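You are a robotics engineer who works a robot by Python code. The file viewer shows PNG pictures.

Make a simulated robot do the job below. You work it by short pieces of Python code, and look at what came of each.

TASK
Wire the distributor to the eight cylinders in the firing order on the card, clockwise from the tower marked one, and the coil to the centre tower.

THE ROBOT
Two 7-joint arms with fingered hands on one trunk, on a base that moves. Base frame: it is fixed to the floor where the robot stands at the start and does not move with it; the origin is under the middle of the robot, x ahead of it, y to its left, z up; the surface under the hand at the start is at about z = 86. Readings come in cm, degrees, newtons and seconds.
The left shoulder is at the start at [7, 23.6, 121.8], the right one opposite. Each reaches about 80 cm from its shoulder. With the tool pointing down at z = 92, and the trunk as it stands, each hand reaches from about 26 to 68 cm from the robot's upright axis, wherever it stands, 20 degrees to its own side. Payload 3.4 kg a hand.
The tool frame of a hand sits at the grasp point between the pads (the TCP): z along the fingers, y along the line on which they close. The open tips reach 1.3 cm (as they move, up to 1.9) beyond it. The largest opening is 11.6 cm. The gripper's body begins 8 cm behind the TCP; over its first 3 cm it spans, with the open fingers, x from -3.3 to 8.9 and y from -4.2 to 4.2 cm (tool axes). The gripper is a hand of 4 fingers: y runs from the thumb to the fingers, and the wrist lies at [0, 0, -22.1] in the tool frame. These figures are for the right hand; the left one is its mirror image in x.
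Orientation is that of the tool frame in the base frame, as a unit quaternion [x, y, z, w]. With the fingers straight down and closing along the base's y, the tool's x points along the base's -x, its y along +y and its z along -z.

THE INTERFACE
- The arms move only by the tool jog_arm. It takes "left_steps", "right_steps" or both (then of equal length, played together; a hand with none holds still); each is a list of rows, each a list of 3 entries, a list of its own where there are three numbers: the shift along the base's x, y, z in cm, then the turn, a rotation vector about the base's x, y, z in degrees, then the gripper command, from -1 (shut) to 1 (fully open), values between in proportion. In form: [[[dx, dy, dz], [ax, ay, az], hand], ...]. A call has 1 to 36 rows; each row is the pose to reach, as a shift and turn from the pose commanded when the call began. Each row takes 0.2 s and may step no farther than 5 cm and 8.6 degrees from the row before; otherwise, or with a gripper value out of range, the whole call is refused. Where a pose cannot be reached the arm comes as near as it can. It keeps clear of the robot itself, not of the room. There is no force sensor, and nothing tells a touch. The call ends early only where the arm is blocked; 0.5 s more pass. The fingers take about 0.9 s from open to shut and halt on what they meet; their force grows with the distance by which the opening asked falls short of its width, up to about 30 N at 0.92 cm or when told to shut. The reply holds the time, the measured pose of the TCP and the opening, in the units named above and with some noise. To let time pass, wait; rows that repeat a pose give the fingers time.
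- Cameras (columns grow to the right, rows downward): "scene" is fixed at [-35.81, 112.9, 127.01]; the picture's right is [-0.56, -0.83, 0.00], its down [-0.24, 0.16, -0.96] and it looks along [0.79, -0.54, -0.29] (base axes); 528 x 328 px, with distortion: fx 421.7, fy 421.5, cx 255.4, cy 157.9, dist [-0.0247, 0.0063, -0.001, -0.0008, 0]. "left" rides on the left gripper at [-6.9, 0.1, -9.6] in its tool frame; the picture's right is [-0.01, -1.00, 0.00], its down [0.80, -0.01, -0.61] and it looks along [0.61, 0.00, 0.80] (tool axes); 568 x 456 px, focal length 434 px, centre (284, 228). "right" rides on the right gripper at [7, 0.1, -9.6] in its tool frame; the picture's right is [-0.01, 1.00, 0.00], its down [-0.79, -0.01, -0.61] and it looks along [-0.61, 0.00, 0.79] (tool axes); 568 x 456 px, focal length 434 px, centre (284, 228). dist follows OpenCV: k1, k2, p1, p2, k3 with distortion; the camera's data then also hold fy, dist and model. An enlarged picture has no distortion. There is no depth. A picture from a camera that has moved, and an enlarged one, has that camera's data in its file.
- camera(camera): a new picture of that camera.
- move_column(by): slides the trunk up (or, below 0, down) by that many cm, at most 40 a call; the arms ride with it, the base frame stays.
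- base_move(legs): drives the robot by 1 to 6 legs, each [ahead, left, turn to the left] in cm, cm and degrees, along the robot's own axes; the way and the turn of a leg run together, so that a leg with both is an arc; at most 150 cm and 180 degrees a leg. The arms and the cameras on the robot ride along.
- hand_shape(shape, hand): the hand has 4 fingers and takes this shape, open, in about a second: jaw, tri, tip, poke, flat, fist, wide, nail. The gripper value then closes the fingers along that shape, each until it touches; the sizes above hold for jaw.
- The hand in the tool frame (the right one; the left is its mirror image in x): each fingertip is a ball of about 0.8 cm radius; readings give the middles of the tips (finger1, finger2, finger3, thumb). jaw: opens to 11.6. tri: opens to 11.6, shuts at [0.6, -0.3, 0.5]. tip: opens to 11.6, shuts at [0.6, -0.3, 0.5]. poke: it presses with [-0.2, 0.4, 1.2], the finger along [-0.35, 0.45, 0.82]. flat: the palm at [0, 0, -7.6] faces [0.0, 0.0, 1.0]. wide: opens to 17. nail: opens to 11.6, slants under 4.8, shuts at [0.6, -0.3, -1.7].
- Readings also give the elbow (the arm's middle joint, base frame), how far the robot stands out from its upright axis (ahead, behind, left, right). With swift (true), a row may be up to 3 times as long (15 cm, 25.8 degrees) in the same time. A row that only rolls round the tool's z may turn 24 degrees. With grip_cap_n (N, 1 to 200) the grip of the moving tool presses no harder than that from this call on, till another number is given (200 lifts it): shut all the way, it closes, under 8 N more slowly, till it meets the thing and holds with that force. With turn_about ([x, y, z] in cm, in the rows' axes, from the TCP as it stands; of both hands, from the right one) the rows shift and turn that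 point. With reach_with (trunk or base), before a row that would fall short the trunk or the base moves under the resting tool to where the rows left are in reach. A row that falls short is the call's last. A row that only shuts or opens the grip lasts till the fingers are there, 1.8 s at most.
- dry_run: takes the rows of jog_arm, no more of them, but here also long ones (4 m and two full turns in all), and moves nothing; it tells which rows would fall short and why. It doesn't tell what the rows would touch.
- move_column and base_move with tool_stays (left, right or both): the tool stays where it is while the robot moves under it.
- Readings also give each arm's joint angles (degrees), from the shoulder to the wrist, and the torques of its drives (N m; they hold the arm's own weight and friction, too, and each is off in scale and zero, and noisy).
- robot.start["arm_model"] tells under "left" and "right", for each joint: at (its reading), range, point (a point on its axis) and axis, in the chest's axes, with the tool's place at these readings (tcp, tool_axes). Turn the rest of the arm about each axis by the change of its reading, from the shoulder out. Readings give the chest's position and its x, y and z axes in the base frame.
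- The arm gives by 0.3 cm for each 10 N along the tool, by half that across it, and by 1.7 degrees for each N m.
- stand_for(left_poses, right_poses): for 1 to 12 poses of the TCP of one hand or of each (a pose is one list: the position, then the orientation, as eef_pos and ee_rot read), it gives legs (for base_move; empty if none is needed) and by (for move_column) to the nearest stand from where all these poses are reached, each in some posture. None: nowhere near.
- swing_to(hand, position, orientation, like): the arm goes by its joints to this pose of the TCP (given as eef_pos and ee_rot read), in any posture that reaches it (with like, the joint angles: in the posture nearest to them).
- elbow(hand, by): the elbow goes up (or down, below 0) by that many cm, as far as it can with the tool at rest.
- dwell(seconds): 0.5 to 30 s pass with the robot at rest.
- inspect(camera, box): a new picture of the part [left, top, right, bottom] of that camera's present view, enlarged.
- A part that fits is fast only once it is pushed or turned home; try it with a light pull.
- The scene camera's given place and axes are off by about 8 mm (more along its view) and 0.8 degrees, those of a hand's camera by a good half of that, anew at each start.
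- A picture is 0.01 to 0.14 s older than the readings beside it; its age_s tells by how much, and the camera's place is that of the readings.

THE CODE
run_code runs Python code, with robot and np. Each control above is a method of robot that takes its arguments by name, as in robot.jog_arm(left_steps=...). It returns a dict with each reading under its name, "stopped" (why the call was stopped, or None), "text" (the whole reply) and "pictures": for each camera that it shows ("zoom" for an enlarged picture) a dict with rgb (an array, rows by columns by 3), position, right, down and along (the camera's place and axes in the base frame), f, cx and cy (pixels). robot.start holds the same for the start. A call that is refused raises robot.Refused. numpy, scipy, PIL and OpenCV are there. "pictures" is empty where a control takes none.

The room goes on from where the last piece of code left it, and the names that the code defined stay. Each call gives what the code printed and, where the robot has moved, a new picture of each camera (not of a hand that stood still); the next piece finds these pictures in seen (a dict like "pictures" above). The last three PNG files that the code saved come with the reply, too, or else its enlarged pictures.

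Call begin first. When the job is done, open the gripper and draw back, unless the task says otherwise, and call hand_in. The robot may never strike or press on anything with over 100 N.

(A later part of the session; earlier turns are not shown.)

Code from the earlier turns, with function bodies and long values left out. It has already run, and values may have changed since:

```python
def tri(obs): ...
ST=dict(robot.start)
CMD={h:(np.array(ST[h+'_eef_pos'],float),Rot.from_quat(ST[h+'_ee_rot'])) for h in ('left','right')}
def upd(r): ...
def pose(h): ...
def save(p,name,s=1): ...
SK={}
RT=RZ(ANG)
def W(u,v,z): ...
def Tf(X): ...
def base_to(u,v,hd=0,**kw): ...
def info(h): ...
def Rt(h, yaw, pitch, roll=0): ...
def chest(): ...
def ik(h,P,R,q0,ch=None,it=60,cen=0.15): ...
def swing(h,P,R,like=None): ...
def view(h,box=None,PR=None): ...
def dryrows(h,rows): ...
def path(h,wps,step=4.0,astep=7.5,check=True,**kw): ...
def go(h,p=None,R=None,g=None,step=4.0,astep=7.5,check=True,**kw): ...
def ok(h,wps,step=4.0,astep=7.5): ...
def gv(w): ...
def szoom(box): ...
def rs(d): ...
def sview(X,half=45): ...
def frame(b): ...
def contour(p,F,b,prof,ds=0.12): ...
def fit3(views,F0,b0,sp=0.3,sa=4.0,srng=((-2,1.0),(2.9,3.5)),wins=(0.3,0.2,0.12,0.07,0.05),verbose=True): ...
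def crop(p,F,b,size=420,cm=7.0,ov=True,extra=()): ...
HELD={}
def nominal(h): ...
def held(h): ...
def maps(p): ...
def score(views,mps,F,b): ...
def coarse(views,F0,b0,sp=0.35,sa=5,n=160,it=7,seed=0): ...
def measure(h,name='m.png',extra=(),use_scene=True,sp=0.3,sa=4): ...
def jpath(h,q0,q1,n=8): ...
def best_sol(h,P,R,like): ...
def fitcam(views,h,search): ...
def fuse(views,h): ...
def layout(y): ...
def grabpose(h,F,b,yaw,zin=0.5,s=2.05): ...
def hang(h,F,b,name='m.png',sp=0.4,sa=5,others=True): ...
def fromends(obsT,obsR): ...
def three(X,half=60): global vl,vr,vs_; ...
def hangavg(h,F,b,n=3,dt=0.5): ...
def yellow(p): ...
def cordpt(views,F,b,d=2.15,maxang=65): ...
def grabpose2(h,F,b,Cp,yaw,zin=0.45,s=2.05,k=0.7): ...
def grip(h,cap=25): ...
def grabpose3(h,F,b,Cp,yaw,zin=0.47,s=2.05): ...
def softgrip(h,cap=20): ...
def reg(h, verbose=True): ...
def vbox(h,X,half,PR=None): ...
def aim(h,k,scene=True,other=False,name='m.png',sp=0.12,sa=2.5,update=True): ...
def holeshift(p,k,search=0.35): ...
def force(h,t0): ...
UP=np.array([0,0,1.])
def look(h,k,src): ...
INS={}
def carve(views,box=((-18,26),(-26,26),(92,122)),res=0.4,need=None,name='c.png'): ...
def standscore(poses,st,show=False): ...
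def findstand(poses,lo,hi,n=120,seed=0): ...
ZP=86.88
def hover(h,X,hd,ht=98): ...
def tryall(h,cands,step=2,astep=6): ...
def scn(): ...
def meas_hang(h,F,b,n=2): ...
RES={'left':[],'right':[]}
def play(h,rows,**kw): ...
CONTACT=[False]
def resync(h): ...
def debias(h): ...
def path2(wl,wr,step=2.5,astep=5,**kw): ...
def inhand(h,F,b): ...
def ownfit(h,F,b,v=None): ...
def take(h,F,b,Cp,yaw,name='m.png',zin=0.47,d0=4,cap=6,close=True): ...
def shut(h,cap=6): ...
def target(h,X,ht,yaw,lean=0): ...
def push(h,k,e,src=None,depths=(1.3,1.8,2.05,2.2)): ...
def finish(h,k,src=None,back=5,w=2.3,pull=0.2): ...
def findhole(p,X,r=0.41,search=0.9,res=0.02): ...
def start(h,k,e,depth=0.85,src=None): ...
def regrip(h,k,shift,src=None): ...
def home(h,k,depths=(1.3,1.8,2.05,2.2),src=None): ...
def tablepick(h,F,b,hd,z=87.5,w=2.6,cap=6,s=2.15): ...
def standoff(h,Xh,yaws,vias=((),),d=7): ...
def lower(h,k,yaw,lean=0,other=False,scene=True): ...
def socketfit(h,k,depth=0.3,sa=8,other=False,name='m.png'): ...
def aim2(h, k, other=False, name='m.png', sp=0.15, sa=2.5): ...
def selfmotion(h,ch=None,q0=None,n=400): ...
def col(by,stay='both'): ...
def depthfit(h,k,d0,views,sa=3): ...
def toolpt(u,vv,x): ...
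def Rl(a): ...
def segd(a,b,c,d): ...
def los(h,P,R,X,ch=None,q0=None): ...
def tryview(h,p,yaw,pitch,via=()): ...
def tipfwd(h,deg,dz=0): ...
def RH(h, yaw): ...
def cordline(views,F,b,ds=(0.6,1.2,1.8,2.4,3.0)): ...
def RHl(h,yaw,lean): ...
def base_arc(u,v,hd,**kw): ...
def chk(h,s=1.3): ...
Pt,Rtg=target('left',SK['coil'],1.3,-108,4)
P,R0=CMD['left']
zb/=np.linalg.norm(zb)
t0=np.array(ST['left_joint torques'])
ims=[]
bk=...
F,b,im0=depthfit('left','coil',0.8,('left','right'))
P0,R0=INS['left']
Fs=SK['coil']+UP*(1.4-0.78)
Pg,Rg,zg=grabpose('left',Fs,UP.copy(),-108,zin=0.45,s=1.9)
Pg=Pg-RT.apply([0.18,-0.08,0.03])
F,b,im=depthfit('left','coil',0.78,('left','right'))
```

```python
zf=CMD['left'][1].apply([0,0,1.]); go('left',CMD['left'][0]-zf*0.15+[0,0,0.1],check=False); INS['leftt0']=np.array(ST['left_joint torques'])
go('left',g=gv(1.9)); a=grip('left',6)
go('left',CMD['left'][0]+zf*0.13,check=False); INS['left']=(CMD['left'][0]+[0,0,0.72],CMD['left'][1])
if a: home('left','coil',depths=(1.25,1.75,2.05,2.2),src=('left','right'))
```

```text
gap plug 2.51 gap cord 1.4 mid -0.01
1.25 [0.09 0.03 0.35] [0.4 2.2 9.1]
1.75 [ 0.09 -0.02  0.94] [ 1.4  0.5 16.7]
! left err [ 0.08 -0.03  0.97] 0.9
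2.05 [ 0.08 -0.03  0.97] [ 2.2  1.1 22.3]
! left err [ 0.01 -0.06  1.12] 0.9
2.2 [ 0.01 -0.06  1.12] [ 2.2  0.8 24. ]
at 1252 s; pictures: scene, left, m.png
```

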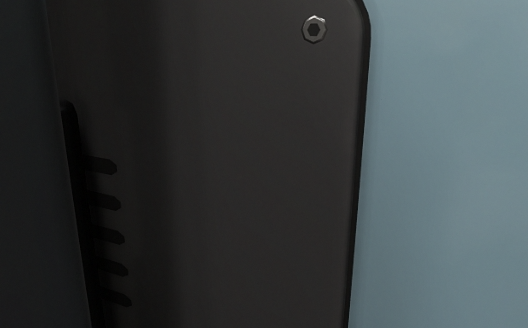

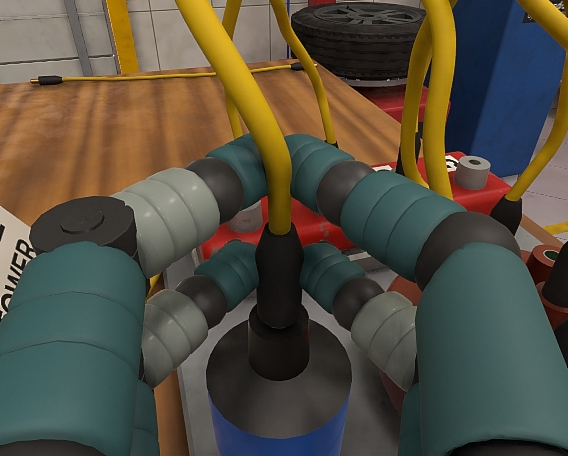

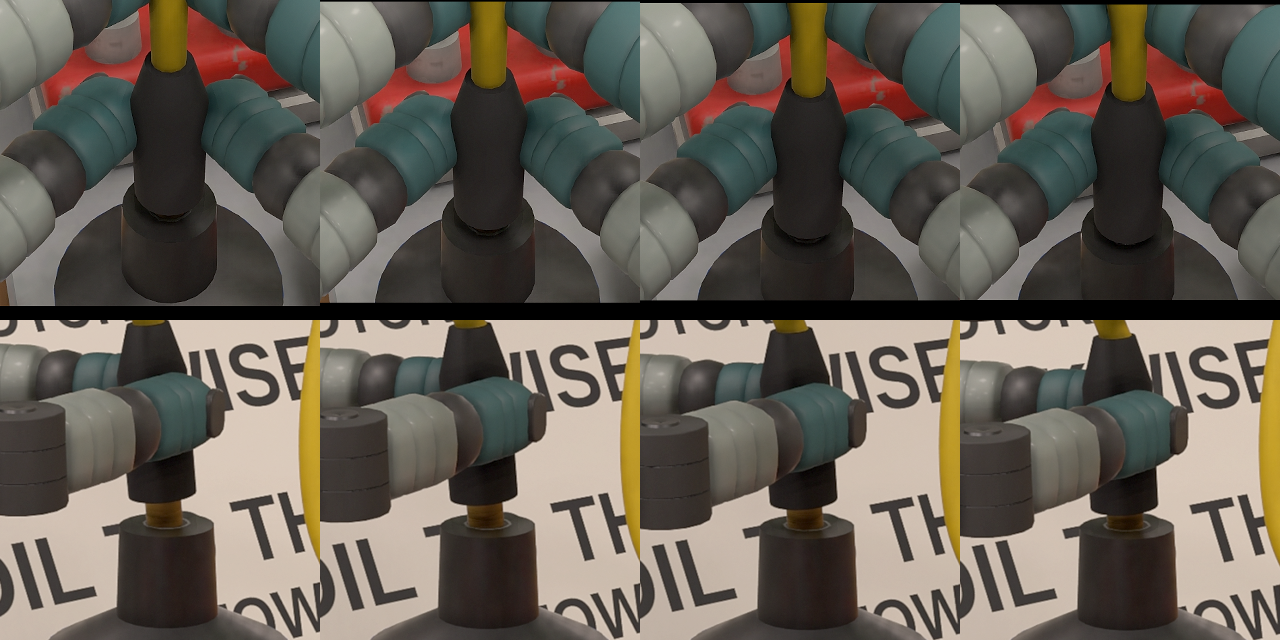

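```python
P0,R0=INS['left']; t0=INS['leftt0']; ims=[]
for dz in (2.35,2.5):
    path('left',[(P0-[0,0,dz],R0)],step=0.3,check=False); er=RT.inv().apply(pose('left')[0]-CMD['left'][0]); f=force('left',t0); print(dz,er,f.round(1))
    ims.append(np.vstack([look('left','coil',s_) for s_ in ('left','right')]))
    if f[2]>33: break
INS['leftf']=f[2]; save(np.hstack(ims),'m.png')
```

```text
! left err [ 0.01 -0.08  1.22] 0.9
2.35 [ 0.01 -0.08  1.22] [ 1.8 -0.3 24.3]
! left err [-0.06 -0.13  0.96] 0.7
2.5 [-0.06 -0.13  0.96] [ 0.3 -0.5 21. ]
at 1253 s; pictures: scene, left, m.png
```

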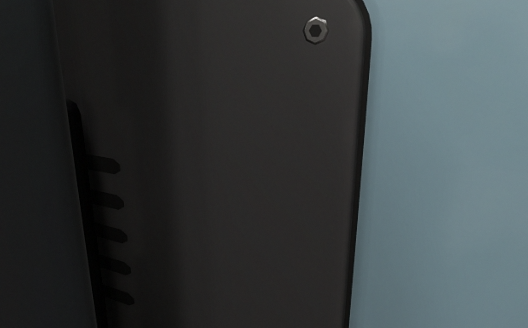

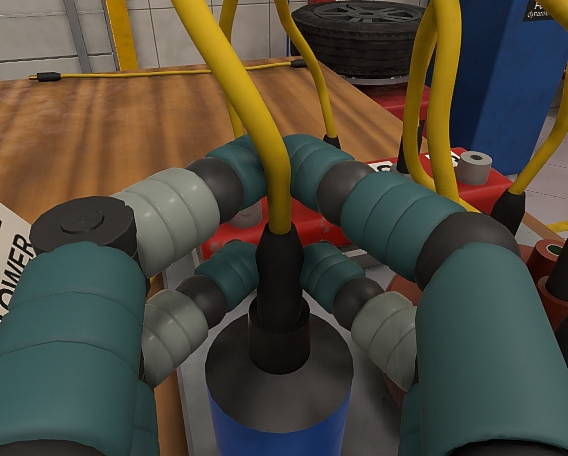

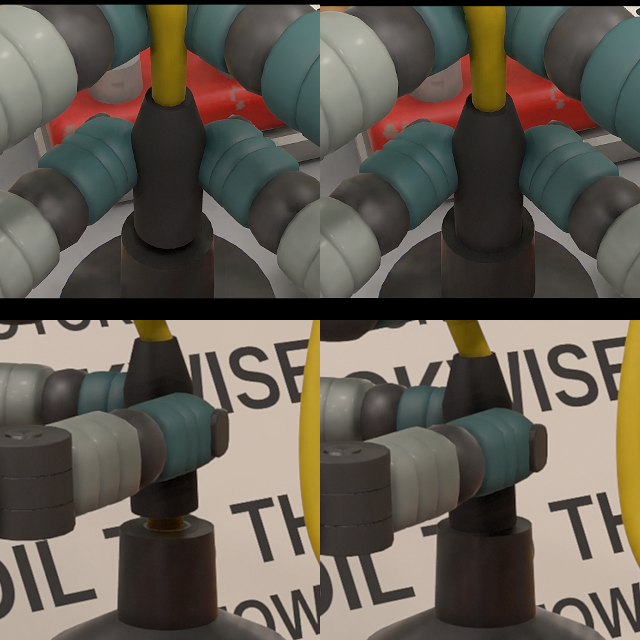

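```python
finish('left','coil',src=('left','right'),back=6,w=3.4); info('left')
```

```text
relaxed [-0.  -0.9  8.6]
pull [-0.01 -0.2  -0.07] [-0.4  0.1  3.3]
left tcp [ 16.34   6.21 103.08] x [-0.  0. -1.] z [-0.31 -0.95 -0.  ] open 3.53 J [17.0, 40.2, -4.5, 76.8, 124.2, -35.4, 6.9] elb [ 12.14  56.16 103.27] chest z 122.56
at 1258 s; pictures: scene, left, f.png
```

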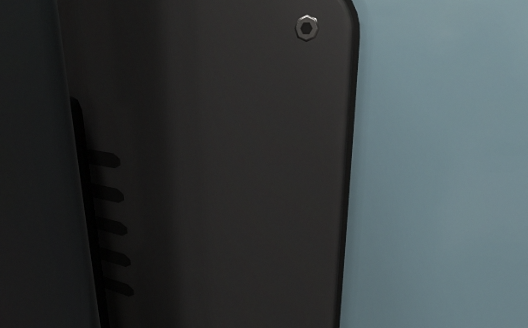

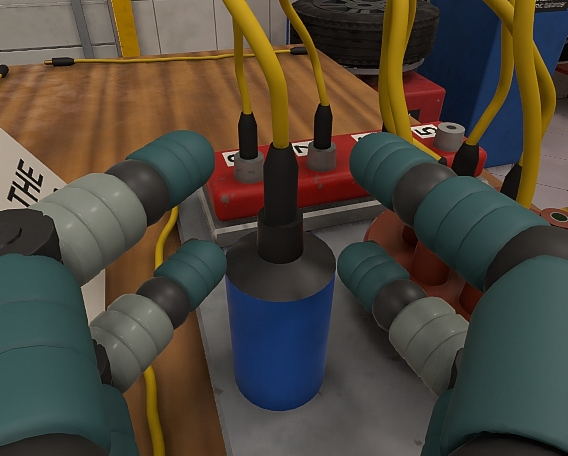

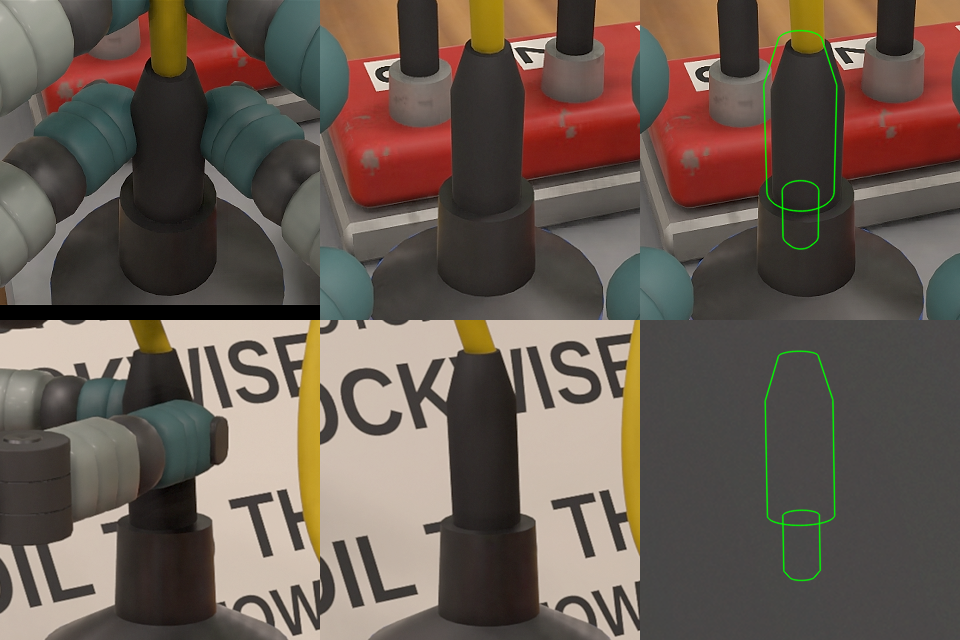

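```python
R0=CMD['left'][1]
w=tryall('left',[[(W(17.5,9.5,104),R0,gv(2)),(W(17.5,10,113),R0),(W(16,12,120),Rt('left',-100,88)),(W(11,12,122),Rt('left',-85,85))]],step=2); path('left',w,step=2,astep=4); info('left')
VS=[view('left')]; go('left',g=1); VS=[view('left')]
path('right',[(W(-16,19,110),Rt('right',-40,98))],step=2); VS.append(view('right'))
save(np.hstack([v['rgb'] for v in VS]),'m.png')
```

```text
0 every row is in reach
left tcp [ 11.16  11.96 121.94] x [-0.01  0.09 -1.  ] z [ 0.08 -0.99 -0.09] open 1.94 J [-9.3, 125.7, -1.3, 126.5, 164.0, 34.1, 47.9] elb [ 16.23  60.48 137.59] chest z 122.53
at 1264 s; pictures: scene, right, left, m.png
```

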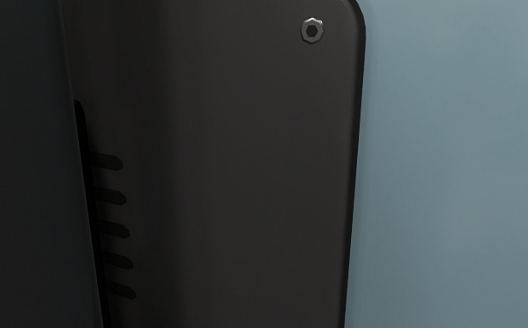

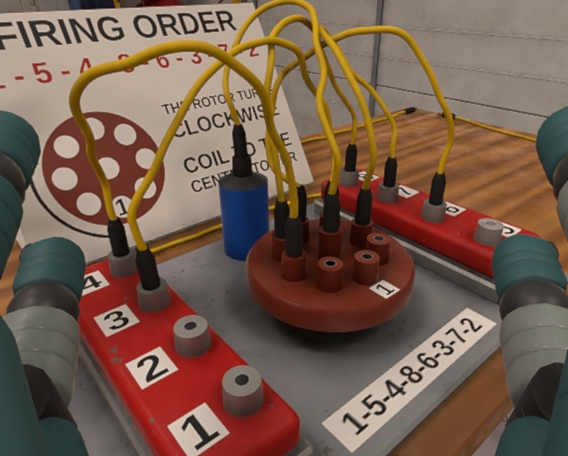

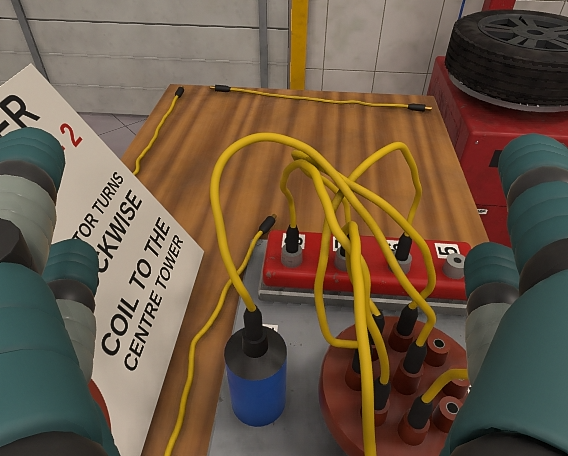

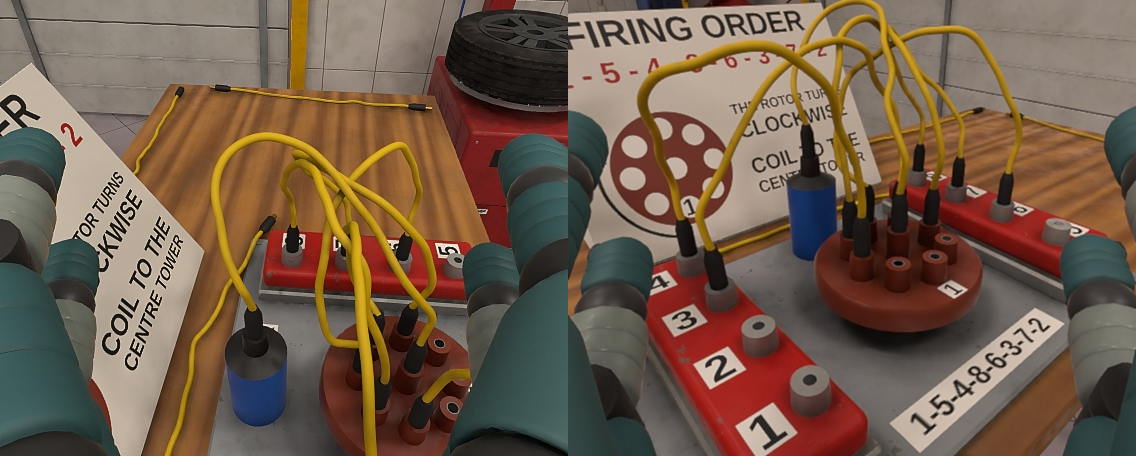

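```python
go('left',g=gv(4)); go('right',g=gv(4)); col(8,stay=None)
base_arc(-53,50,-52); base_arc(-74,20,-10); info('left'); info('right')
P,R=W(-6,40,120),Rt('left',-10,80)
q,e_,m,pts=ik('left',P,R,[20,25,-30,110,30,-45,90],chest(),it=60,cen=0.0); print(q.round(0),e_,m); print(jpath('left',ST['left_joint angles'],q,6).round(1)); ql=q; PL,RL_=P,R
P,R=W(-14,-6,118),Rt('right',-5,70)
q,e_,m,pts=ik('right',P,R,[30,30,-30,110,30,-60,100],chest(),it=60,cen=0.0); print(q.round(0),e_,m); print(jpath('right',ST['right_joint angles'],q,6).round(1)); qr=q; PR_,RR_=P,R
```

```text
chest 130.43 []
base [-52.2  50.3] -52.6 None
base [-73.57  20.15] -9.9 None
left tcp [-10.81  40.22 130.  ] x [-0.09  0.03 -1.  ] z [ 0.95 -0.29 -0.09] open 3.95 J [-9.2, 126.5, -1.6, 126.5, 163.5, 34.1, 49.1] elb [-53.75  62.65 146.27] chest z 130.5
right tcp [-27.49  17.55 118.09] x [-0.12 -0.07  0.99] z [0.87 0.47 0.14] open 4.08 J [29.6, 34.0, -66.9, 127.1, 135.5, 38.0, -11.3] elb [-60.6  -19.86 110.1 ] chest z 130.5
[ 16.  30.  -2. 114.  15. -47. 108.] 5.187402147956401e-14 30.237445912116854
[[-11.3  40.  130.1   1.   -0.3  -0.1  -0.1   0.   -1. ]
 [-12.9  37.2 131.6   0.9  -0.5   0.   -0.   -0.   -1. ]
 [-14.2  36.1 131.    0.8  -0.6   0.    0.   -0.   -1. ]
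 [-13.8  36.  128.7   0.8  -0.7   0.    0.    0.   -1. ]
 [-11.6  36.8 125.6   0.8  -0.6  -0.    0.    0.1  -1. ]
 [ -8.5  38.2 122.6   0.9  -0.4  -0.1  -0.1   0.1  -1. ]
 [ -6.   40.  120.    1.   -0.2  -0.2  -0.2   0.   -1. ]]
[ 30.  21. -27. 113.   2. -66. 121.] 3.616805746440315e-14 31.330822301241355
[[-27.8  17.4 118.2   0.9   0.5   0.1  -0.1  -0.1   1. ]
 [-29.   19.3 125.6   0.7   0.6   0.4  -0.3  -0.2   0.9]
 [-29.9  21.1 127.6   0.5   0.7   0.4  -0.4  -0.2   0.9]
 [-27.8  21.1 125.4   0.5   0.8   0.2  -0.3  -0.    1. ]
 [-22.4  16.9 121.7   0.7   0.7  -0.   -0.1   0.2   1. ]
 [-16.5   7.4 118.9   0.9   0.4  -0.2   0.2   0.2   1. ]
 [-14.   -6.  118.    0.9  -0.1  -0.3   0.3  -0.    0.9]]
at 1275 s; pictures: scene, right, left
```

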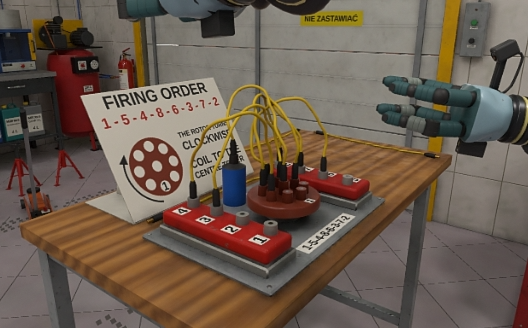

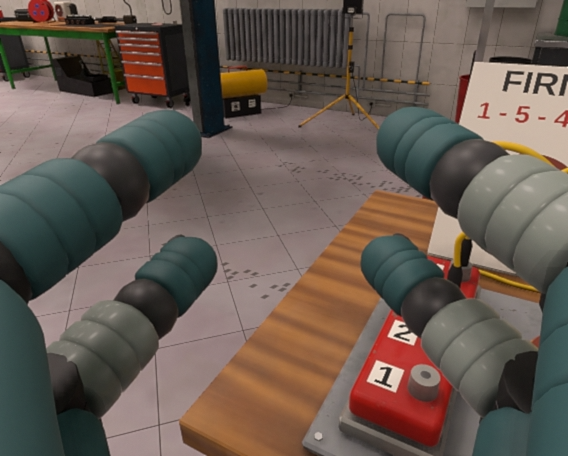

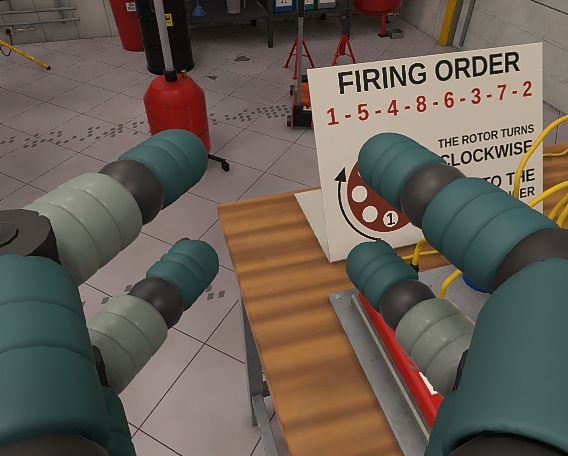

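```python
swing('left',PL,RL_,like=ql); info('left'); swing('right',PR_,RR_,like=qr); info('right')
path('left',[(W(-18,30,116),Rt('left',-12,88))],step=3)
base_to(-72,-36,-2); info('left'); info('right')
```

```text
left tcp [ -6.04  40.05 119.99] x [-0.17  0.02 -0.98] z [ 0.97 -0.17 -0.17] open 3.97 J [39.0, 68.0, -43.9, 114.9, 4.3, -41.2, 161.3] elb [-49.98  64.7  122.32] chest z 130.41
right tcp [-14.11  -6.02 117.93] x [ 0.34 -0.03  0.94] z [ 0.94 -0.08 -0.34] open 4.08 J [54.4, 45.2, -58.6, 113.9, 9.7, -63.1, 152.7] elb [-56.48 -24.94 119.66] chest z 130.65
base [-72.58 -36.37] -1.9
left tcp [-18.26 -18.5  115.94] x [-0.04 -0.   -1.  ] z [ 1.   -0.07 -0.04] open 3.97 J [-1.0, 37.9, -23.9, 134.3, -30.0, -47.7, 148.8] elb [-61.91   2.64 108.17] chest z 130.39
right tcp [ -9.11 -53.2  118.04] x [0.34 0.02 0.94] z [ 0.94  0.05 -0.34] open 4.08 J [54.6, 45.2, -58.5, 113.8, 10.0, -63.2, 152.5] elb [-48.03 -77.93 119.32] chest z 130.39
at 1288 s; pictures: scene, right, left
```

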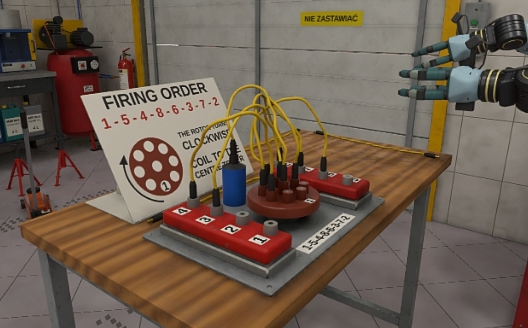

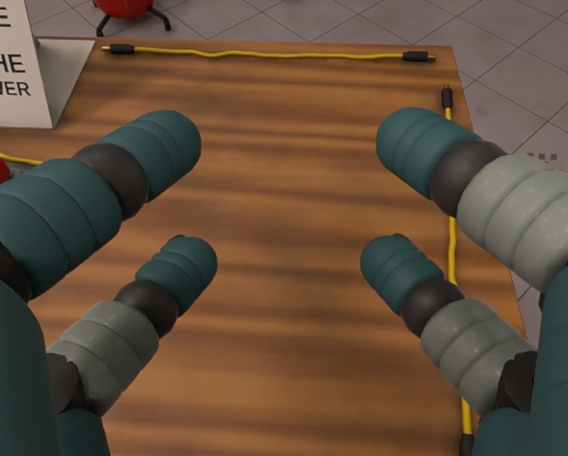

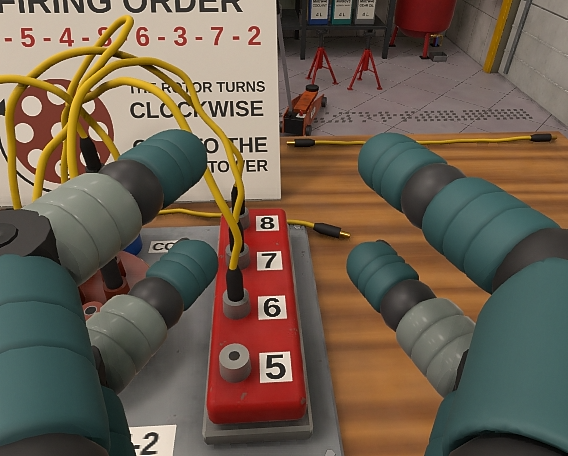

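```python
base_to(-58,-39,-2)
w=tryall('left',[[(W(-9,-22,113),Rt('left',-8,90))],[(W(-7,-22,113),Rt('left',-12,90))]],step=3); path('left',w,step=3)
w=tryall('right',[[(W(0,-64,112),Rt('right',-5,40),gv(6)),(W(-4,-69,104),Rt('right',-8,10))]],step=3,astep=7); path('right',w); info('right')
X=W(-11.17,-68.25,ZP); F,b,hd=hover('right',X,-10); a=tablepick('right',F,b,hd)
if a:
    w=tryall('right',[[(W(-3,-65,102),Rt('right',0,15)),(W(2,-57,120),Rt('right',35,55)),(W(1,-48,134),Rt('right',68,85)),(W(-2,-45,140),Rt('right',75,90))]],step=2.8,astep=6)
    path('right',w,step=2,astep=5); info('right'); print(grip('right',6)); upd(robot.dwell(seconds=14)); vr=view('right'); s=scn(); vl=view('left')
```

```text
base [-57.65 -38.83] -1.6
0 every row is in reach
0 every row is in reach
right tcp [ -3.99 -68.85 104.07] x [ 0.97 -0.14  0.18] z [ 0.17 -0.02 -0.98] open 5.92 J [57.0, 50.4, -53.4, 93.9, 63.4, -92.9, 130.4] elb [-34.66 -82.94 121.46] chest z 130.49
plug [-12.38 -68.08  86.88] hd -6.5 rms 0.47 off -1.69
debias right 5 [-0.06  0.02  0.14] [ 0.21 -0.03  0.14]
plug [-12.57 -68.05  86.88] hd -6.5 rms 0.53 off -0.77
z err -0.02
gap plug 2.57 gap cord 1.71 mid -0.03
0 every row is in reach
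right tcp [ -2.04 -45.   140.05] x [ 0. -0.  1.] z [0.26 0.97 0.  ] open 0.01 J [61.9, 33.5, -29.4, 91.6, 115.0, -56.0, 51.8] elb [-29.73 -77.29 121.54] chest z 130.24
gap plug 2.57 gap cord 1.71 mid -0.03
True
at 1324 s; pictures: scene, right, left, f.png, m.png
```

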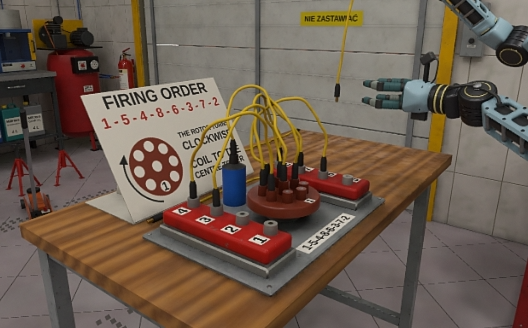

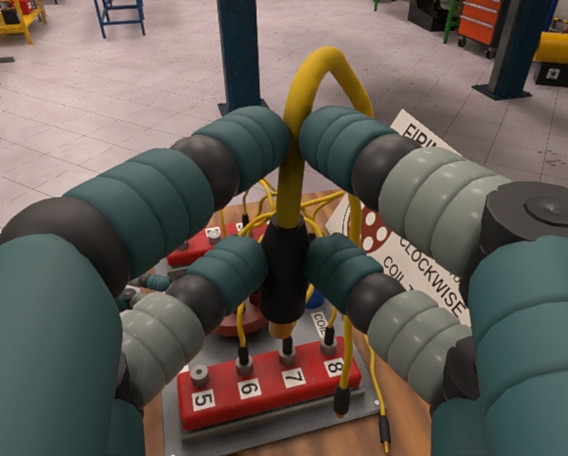

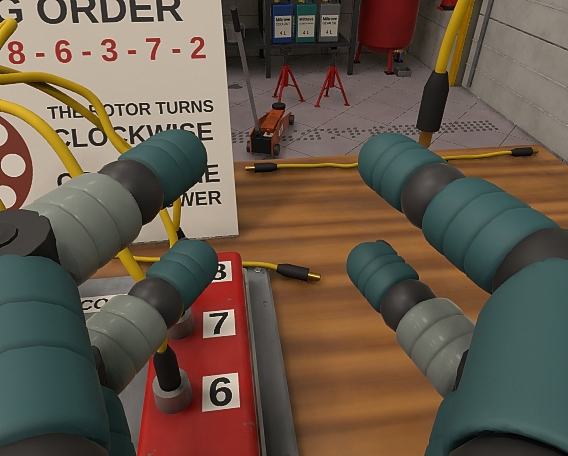

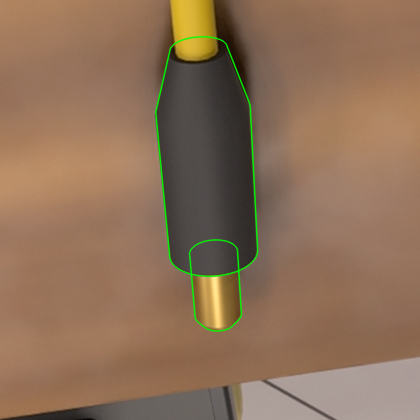

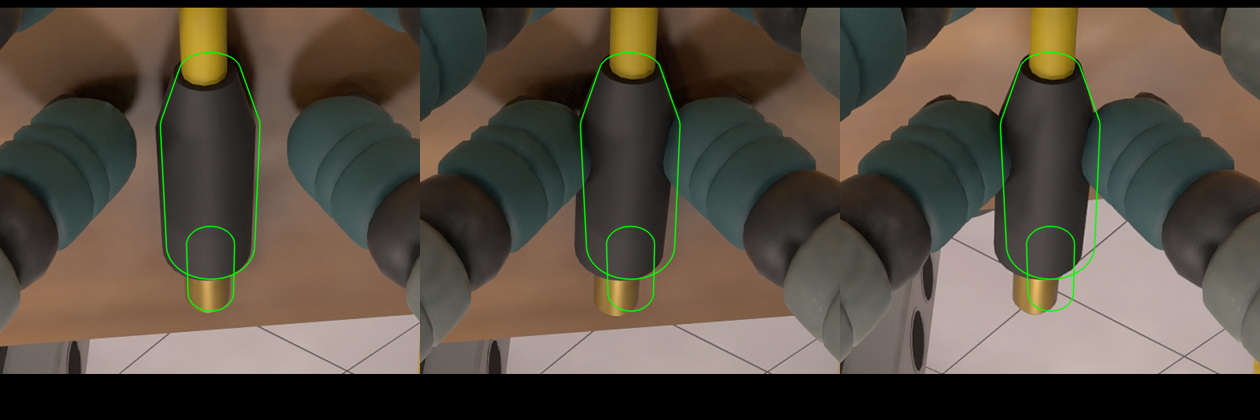

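```python
Xh,res=tri([(vr,342,400),(s,337,91),(vl,433,103)]); print(Tf(Xh),res)
F,b,yaw=standoff('left',Xh,[-12,-8,-5,0]); F,b,Cp,off=meas_hang('left',F,b)
take('left',F,b,Cp,yaw,zin=0.36,close=False); info('left'); print(CMD['left'][1].inv().apply(pose('left')[0]-CMD['left'][0]))
```

```text
[  6.16 -33.61 110.26] [0.08903844561762572, 0.08099317193096046, 0.06980180010949015]
-12 every row is in reach
debias left 5 [-0.09  0.11 -0.05] [-0.05 -0.17 -0.1 ]
left tcp [ -1.22 -32.07 112.5 ] x [ 0. -0. -1.] z [ 0.98 -0.21  0.  ] open 3.97 J [2.5, 16.8, -31.7, 119.2, -39.2, -34.6, 140.6] elb [-45.87  -8.87 104.12] chest z 130.45
fit n [94, 145] med cm 0.01
hang score 7.7 [  6.06 -33.62 108.66] [-0.01  0.    1.  ]
fit n [100, 145] med cm 0.009
hang score 7.7 [  6.06 -33.62 108.66] [-0.01  0.    1.  ]
fit n [95, 145] med cm 0.009
hang score 7.7 [  6.06 -33.62 108.66] [-0.01  0.    1.  ]
cord off [ 0.05 -0.15 -0.  ] 0.31
planned [ 1.9  -0.    0.36] own [1.78 0.14 0.17]
own+scene [1.83 0.14 0.18]
left tcp [  5.59 -33.63 112.7 ] x [-0.01  0.04 -1.  ] z [ 0.98 -0.21 -0.02] open 2.61 J [16.1, 12.4, -32.8, 104.1, -34.4, -33.4, 137.8] elb [-40.1  -11.3  105.01] chest z 130.38
[-0.08 -0.04 -0.1 ]
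at 1335 s; pictures: scene, right, left, h.png, m.png
```

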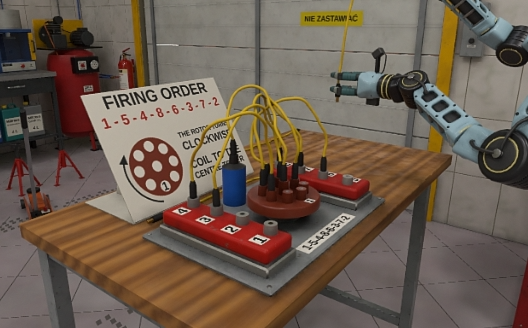

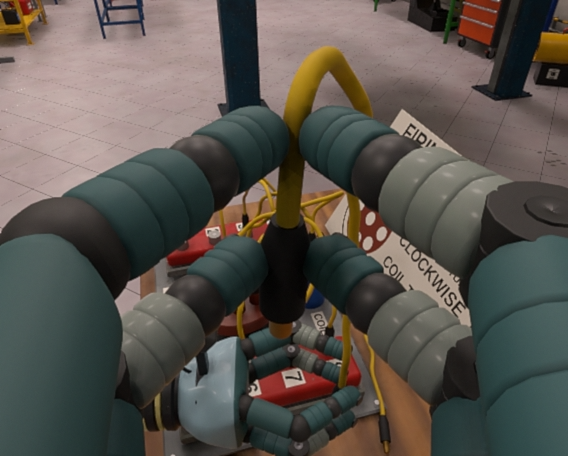

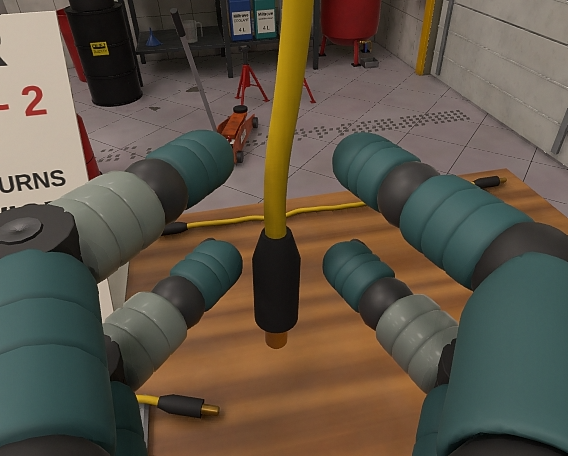

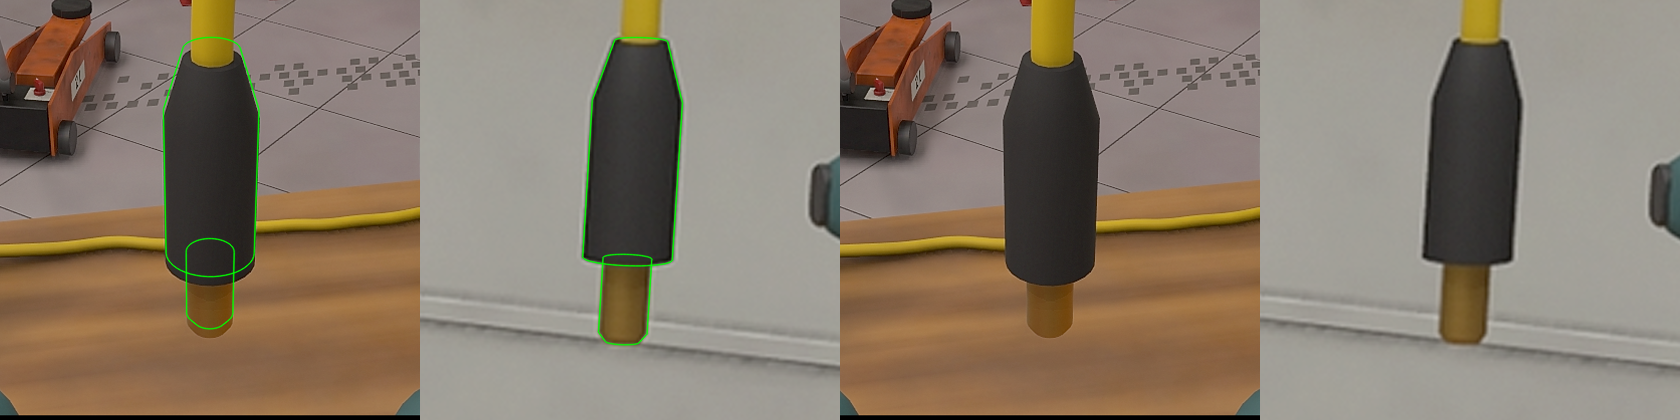

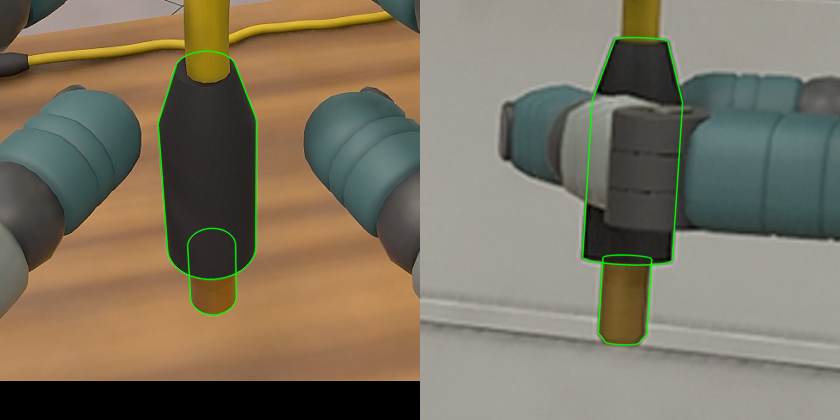

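```python
P,R=CMD['left']; Fh,bh=held('left'); go('left',P+R.apply([-0.05,0.15,0.0]),R,check=False); P,R=CMD['left']; HELD['left']=(R.inv().apply(Fh-P),R.inv().apply(bh))
a,im=shut('left'); save(np.hstack(im),'m.png'); F1,b1,v=ownfit('left',*held('left')); print('own',inhand('left',F1,b1))
```

```text
gap plug 2.67 gap cord 2.07 mid 0.03
after [1.85 0.01 0.46] [-1.   -0.    0.04]
own (array([1.85, 0.  , 0.39]), array([-1.  , -0.  ,  0.04]))
at 1340 s; pictures: scene, left, m.png
```

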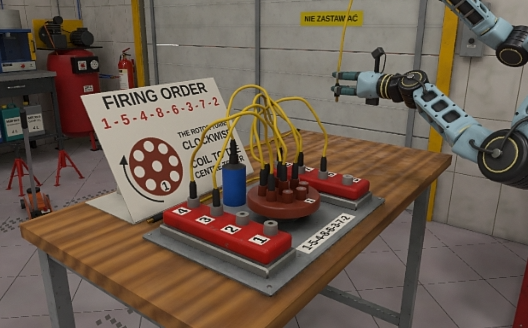

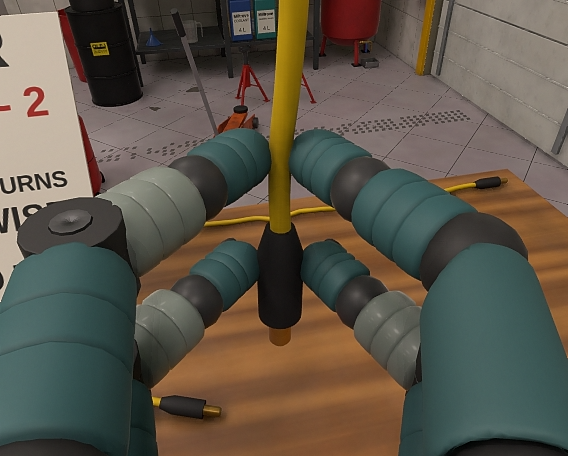

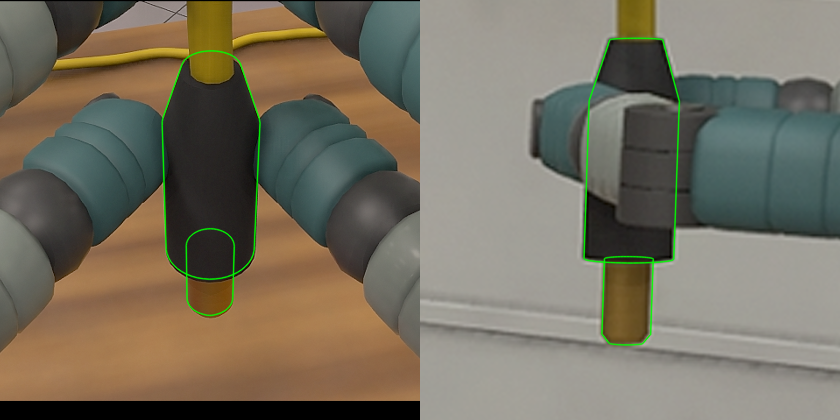

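```python
RL=Rt('left',-18,90)
path2([(W(4,-27,124),RL),(W(3,-23,139),RL)],[(W(1,-44,128),Rt('right',68,90)),(W(3,-37.5,113.5),Rt('right',55,90))],step=1.2,astep=3)
print(grip('left',6),grip('right',6)); info('right'); info('left')
go('right',g=gv(4)); P,R=CMD['right']; go('right',P-R.apply([0,0,7]),R,step=2); go('right',W(-2,-44,109),Rt('right',48,108),step=2,astep=5)
upd(robot.dwell(seconds=16)); vr=view('right'); s=scn(); vl=view('left'); info('right'); chk('left',2.05); save(s,'m.png')
```

```text
gap plug 2.66 gap cord 2.01 mid 0.03
gap plug 2.38 gap cord 1.71 mid -0.09
True True
right tcp [  3.03 -37.33 113.48] x [0. 0. 1.] z [ 0.58  0.82 -0.  ] open 0.01 J [32.3, 22.4, -39.7, 90.2, 95.9, -22.5, 33.1] elb [-35.97 -71.58 109.49] chest z 130.18
left tcp [  3.   -22.79 138.96] x [ 0.  0. -1.] z [ 0.95 -0.31  0.  ] open 0.29 J [48.5, 43.2, -23.5, 123.3, 27.1, -57.2, 125.2] elb [-32.24   1.93 118.69] chest z 130.18
right tcp [ -1.9  -43.94 108.91] x [-0.21 -0.23  0.95] z [0.64 0.7  0.31] open 4.12 J [4.3, 5.9, -12.4, 90.3, 122.2, -39.2, -18.4] elb [-46.52 -64.92 103.27] chest z 130.29
own [1.81 0.03 0.35] [-1.   -0.04 -0.07]
gap plug 2.54 gap cord 2.01 mid 0.09
at 1368 s; pictures: scene, right, left, m.png
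```

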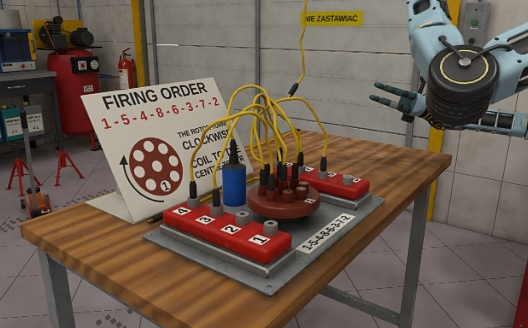

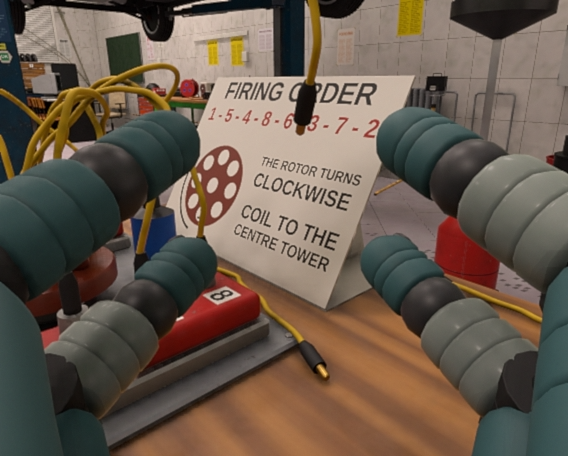

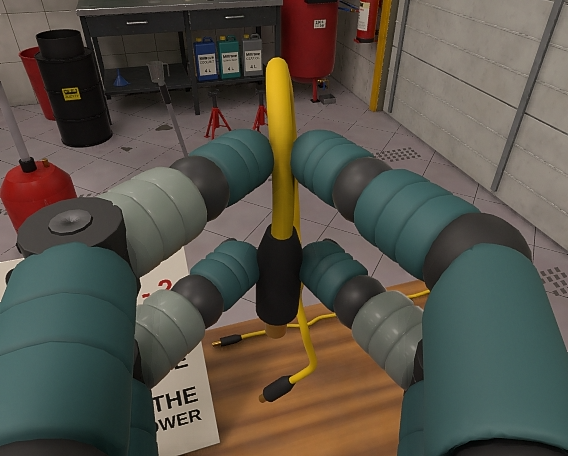

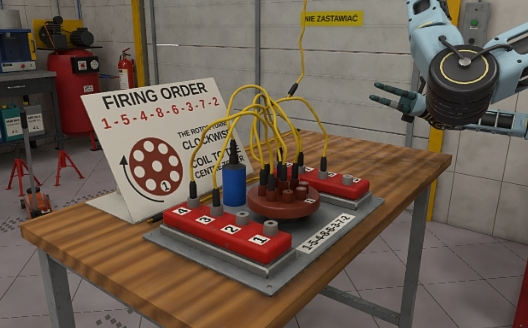

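```python
Xa,r1=tri([(vr,300,134),(s,289,96),(vl,261,399)]); Xb,r2=tri([(vr,310,84),(s,297,83),(vl,291,382)]); print(Tf(Xa),Tf(Xb),r1,r2,np.linalg.norm(Xa-Xb))
b=(Xb-Xa)/np.linalg.norm(Xb-Xa); F=Xa+1.4*b
F,b=hang('right',F,b,sp=0.5,sa=8)
for yaw in (50,60,70,80):
    Pg,Rg,zg=grabpose('right',F,b,yaw,0.4); print(yaw,RT.inv().apply(zg),RT.inv().apply(Rg.apply([0,1,0])),ok('right',[(Pg-zg*9,Rg),(Pg,Rg)]))
```

```text
[ 16.27 -25.37 108.39] [ 15.09 -27.69 112.01] [0.5214088660450381, 0.5362705721699009, 0.08225359443221343] [0.20669279089148665, 0.3346795442434453, 0.19911904247376785] 4.460106260577261
fit n [132, 119] med cm 0.008
hang score 6.8 [ 16.12 -26.04 109.  ] [-0.29 -0.5   0.81]
50 [0.58 0.59 0.57] [ 0.76 -0.64 -0.12] (False, 'right hand would fall short: row 4, 5, 6, 7 (row 4: the arm is stretched; short by 3.5 cm and 4.0 degrees; the last pose is in reach with the trunk moved by -20.0 cm; with reach_with the robot looks for a place from which the rows are in reach)')
60 [0.4  0.71 0.58] [ 0.87 -0.5   0.01] (False, 'right hand would fall short: row 4, 5, 6, 7, 8 (row 4: the arm is stretched; short by 2.6 cm and 3.0 degrees; no clear posture reaches the last pose from here; it does with the base 10.0 cm ahead and 0.0 to the left and the trunk moved by -15.0; with reach_with the robot looks for a place from which the rows are in reach)')
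70 [0.21 0.8  0.56] [ 0.93 -0.34  0.13] (False, 'right hand would fall short: row 3, 4, 5, 6, 7, 8 (row 3: the arm is stretched; short by 1.2 cm and 2.0 degrees; no clear posture reaches the last pose from here; it does with the base 10.0 cm ahead and 0.0 to the left and the trunk moved by -30.0; with reach_with the robot looks for a place from which the rows are in reach)')
80 [0.02 0.85 0.53] [ 0.96 -0.17  0.24] (False, 'right hand would fall short: row 3, 4, 5, 6, 7, 8, 9 (row 3: the arm is stretched; short by 0.9 cm and 2.0 degrees; no clear posture reaches the last pose from here; it does with the base 20.0 cm ahead and 0.0 to the left and the trunk moved by -15.0; with reach_with the robot looks for a place from which the rows are in reach)')
at 1368 s; pictures: scene, m.png
```

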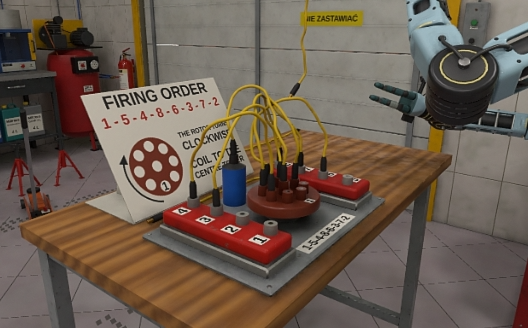

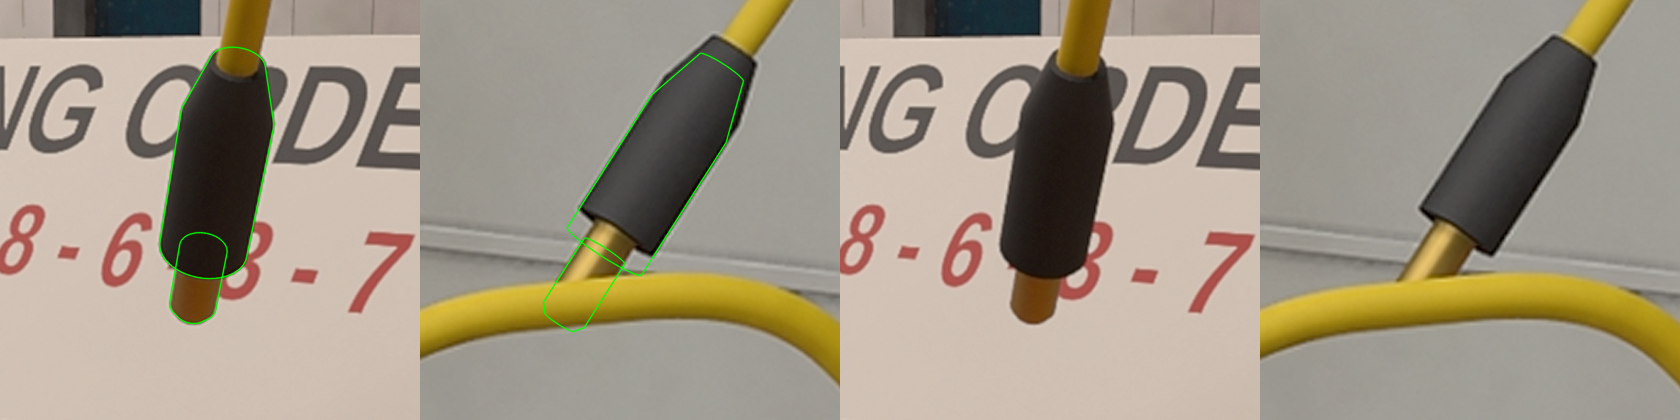

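```python
P0_,R0_=CMD['left']; w=tryall('left',[[(W(-3,-27,142),Rt('left',-40,90))]],step=1,astep=3); path('left',w,step=0.5,astep=1.5); P1_,R1_=CMD['left']
dR=R1_*R0_.inv(); F=P1_+dR.apply(F+0.3*b-P0_); b=dR.apply(b); print(Tf(F),RT.inv().apply(b))
col(-4); upd(robot.dwell(seconds=14)); F,b=hang('right',F,b,sp=0.8,sa=8); chk('left',2.05); info('left')
for yaw in (35,45):
    Pg,Rg,zg=grabpose('right',F,b,yaw,0.4); print(yaw,RT.inv().apply(zg),RT.inv().apply(Rg.apply([0,1,0])),ok('right',[(Pg-zg*9,Rg),(Pg,Rg)]))
```

```text
0 every row is in reach
[  7.88 -34.84 112.25] [-0.46 -0.35  0.81]
chest 126.44 []
fit n [100, 137] med cm 0.011
hang score 7.6 [  8.49 -34.03 112.21] [-0.44 -0.4   0.81]
own [1.82 0.03 0.36] [-1.   -0.04 -0.06]
gap plug 2.54 gap cord 2.01 mid 0.09
left tcp [ -2.98 -26.93 142.03] x [-0. -0. -1.] z [ 0.77 -0.64 -0.  ] open 0.29 J [59.4, 48.0, -20.5, 121.2, 63.6, -53.2, 110.1] elb [-31.53   3.78 119.03] chest z 126.45
35 [0.7  0.42 0.58] [ 0.57 -0.82 -0.09] (False, "right hand would fall short: row 5, 6, 7 (row 5: the arm would meet the robot's body; short by 1.0 cm and 0.0 degrees; another posture of the arm reaches the last pose; with reach_with the robot looks for a place from which the rows are in reach)")
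45 [0.56 0.59 0.59] [ 0.71 -0.71  0.03] (True, 'every row is in reach')
at 1388 s; pictures: scene, left, m.png
```

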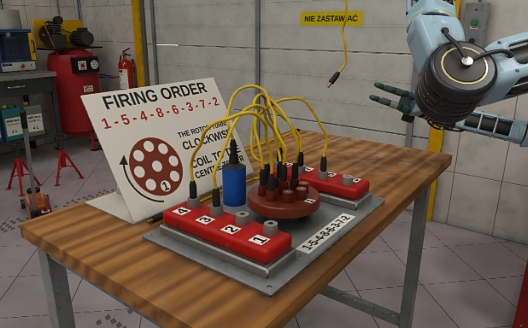

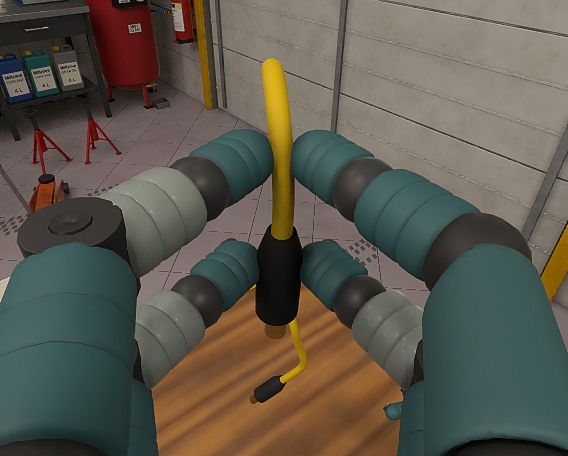

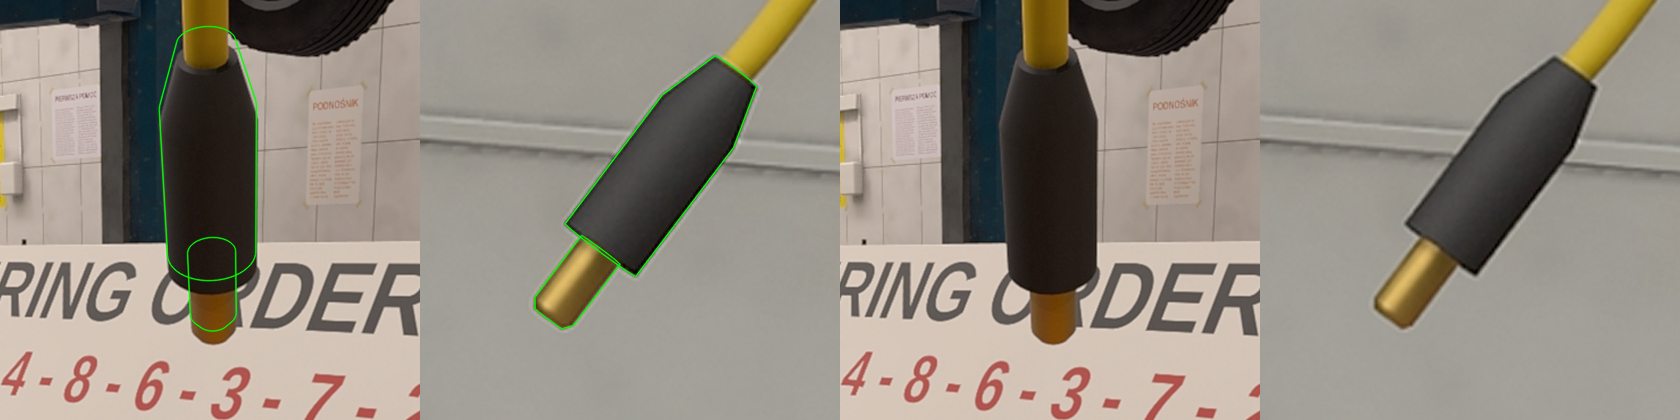

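```python
yaw=48; Pg,Rg,zg=grabpose('right',F,b,yaw,0.4); RES['right']=[]
for dd in (9,8,7.5,7): go('right',Pg-zg*dd,Rg,step=2,astep=5)
debias('right'); F,b=hangavg('right',F,b,2)
take('right',F,b,F+5.85*b,yaw,zin=0.40,close=False); info('right'); print(CMD['right'][1].inv().apply(pose('right')[0]-CMD['right'][0]))
```

```text
debias right 4 [0.05 0.07 0.05] [ 0.09  0.14 -0.08]
fit n [121, 137] med cm 0.009
hang score 8.4 [  8.57 -33.85 112.19] [-0.43 -0.39  0.81]
fit n [116, 137] med cm 0.01
hang score 8.4 [  8.55 -33.87 112.19] [-0.43 -0.39  0.81]
planned [-1.9  0.   0.4] own [-1.83 -0.03  0.19]
own+scene [-1.84 -0.02  0.34]
right tcp [  6.67 -35.67 115.12] x [-0.43 -0.4   0.81] z [0.52 0.63 0.58] open 2.75 J [31.6, -14.2, -6.0, 56.1, 130.1, -51.9, -40.7] elb [-34.8  -55.98 105.62] chest z 126.46
[-0.05  0.01 -0.01]
at 1396 s; pictures: scene, right, left, h.png, m.png
```

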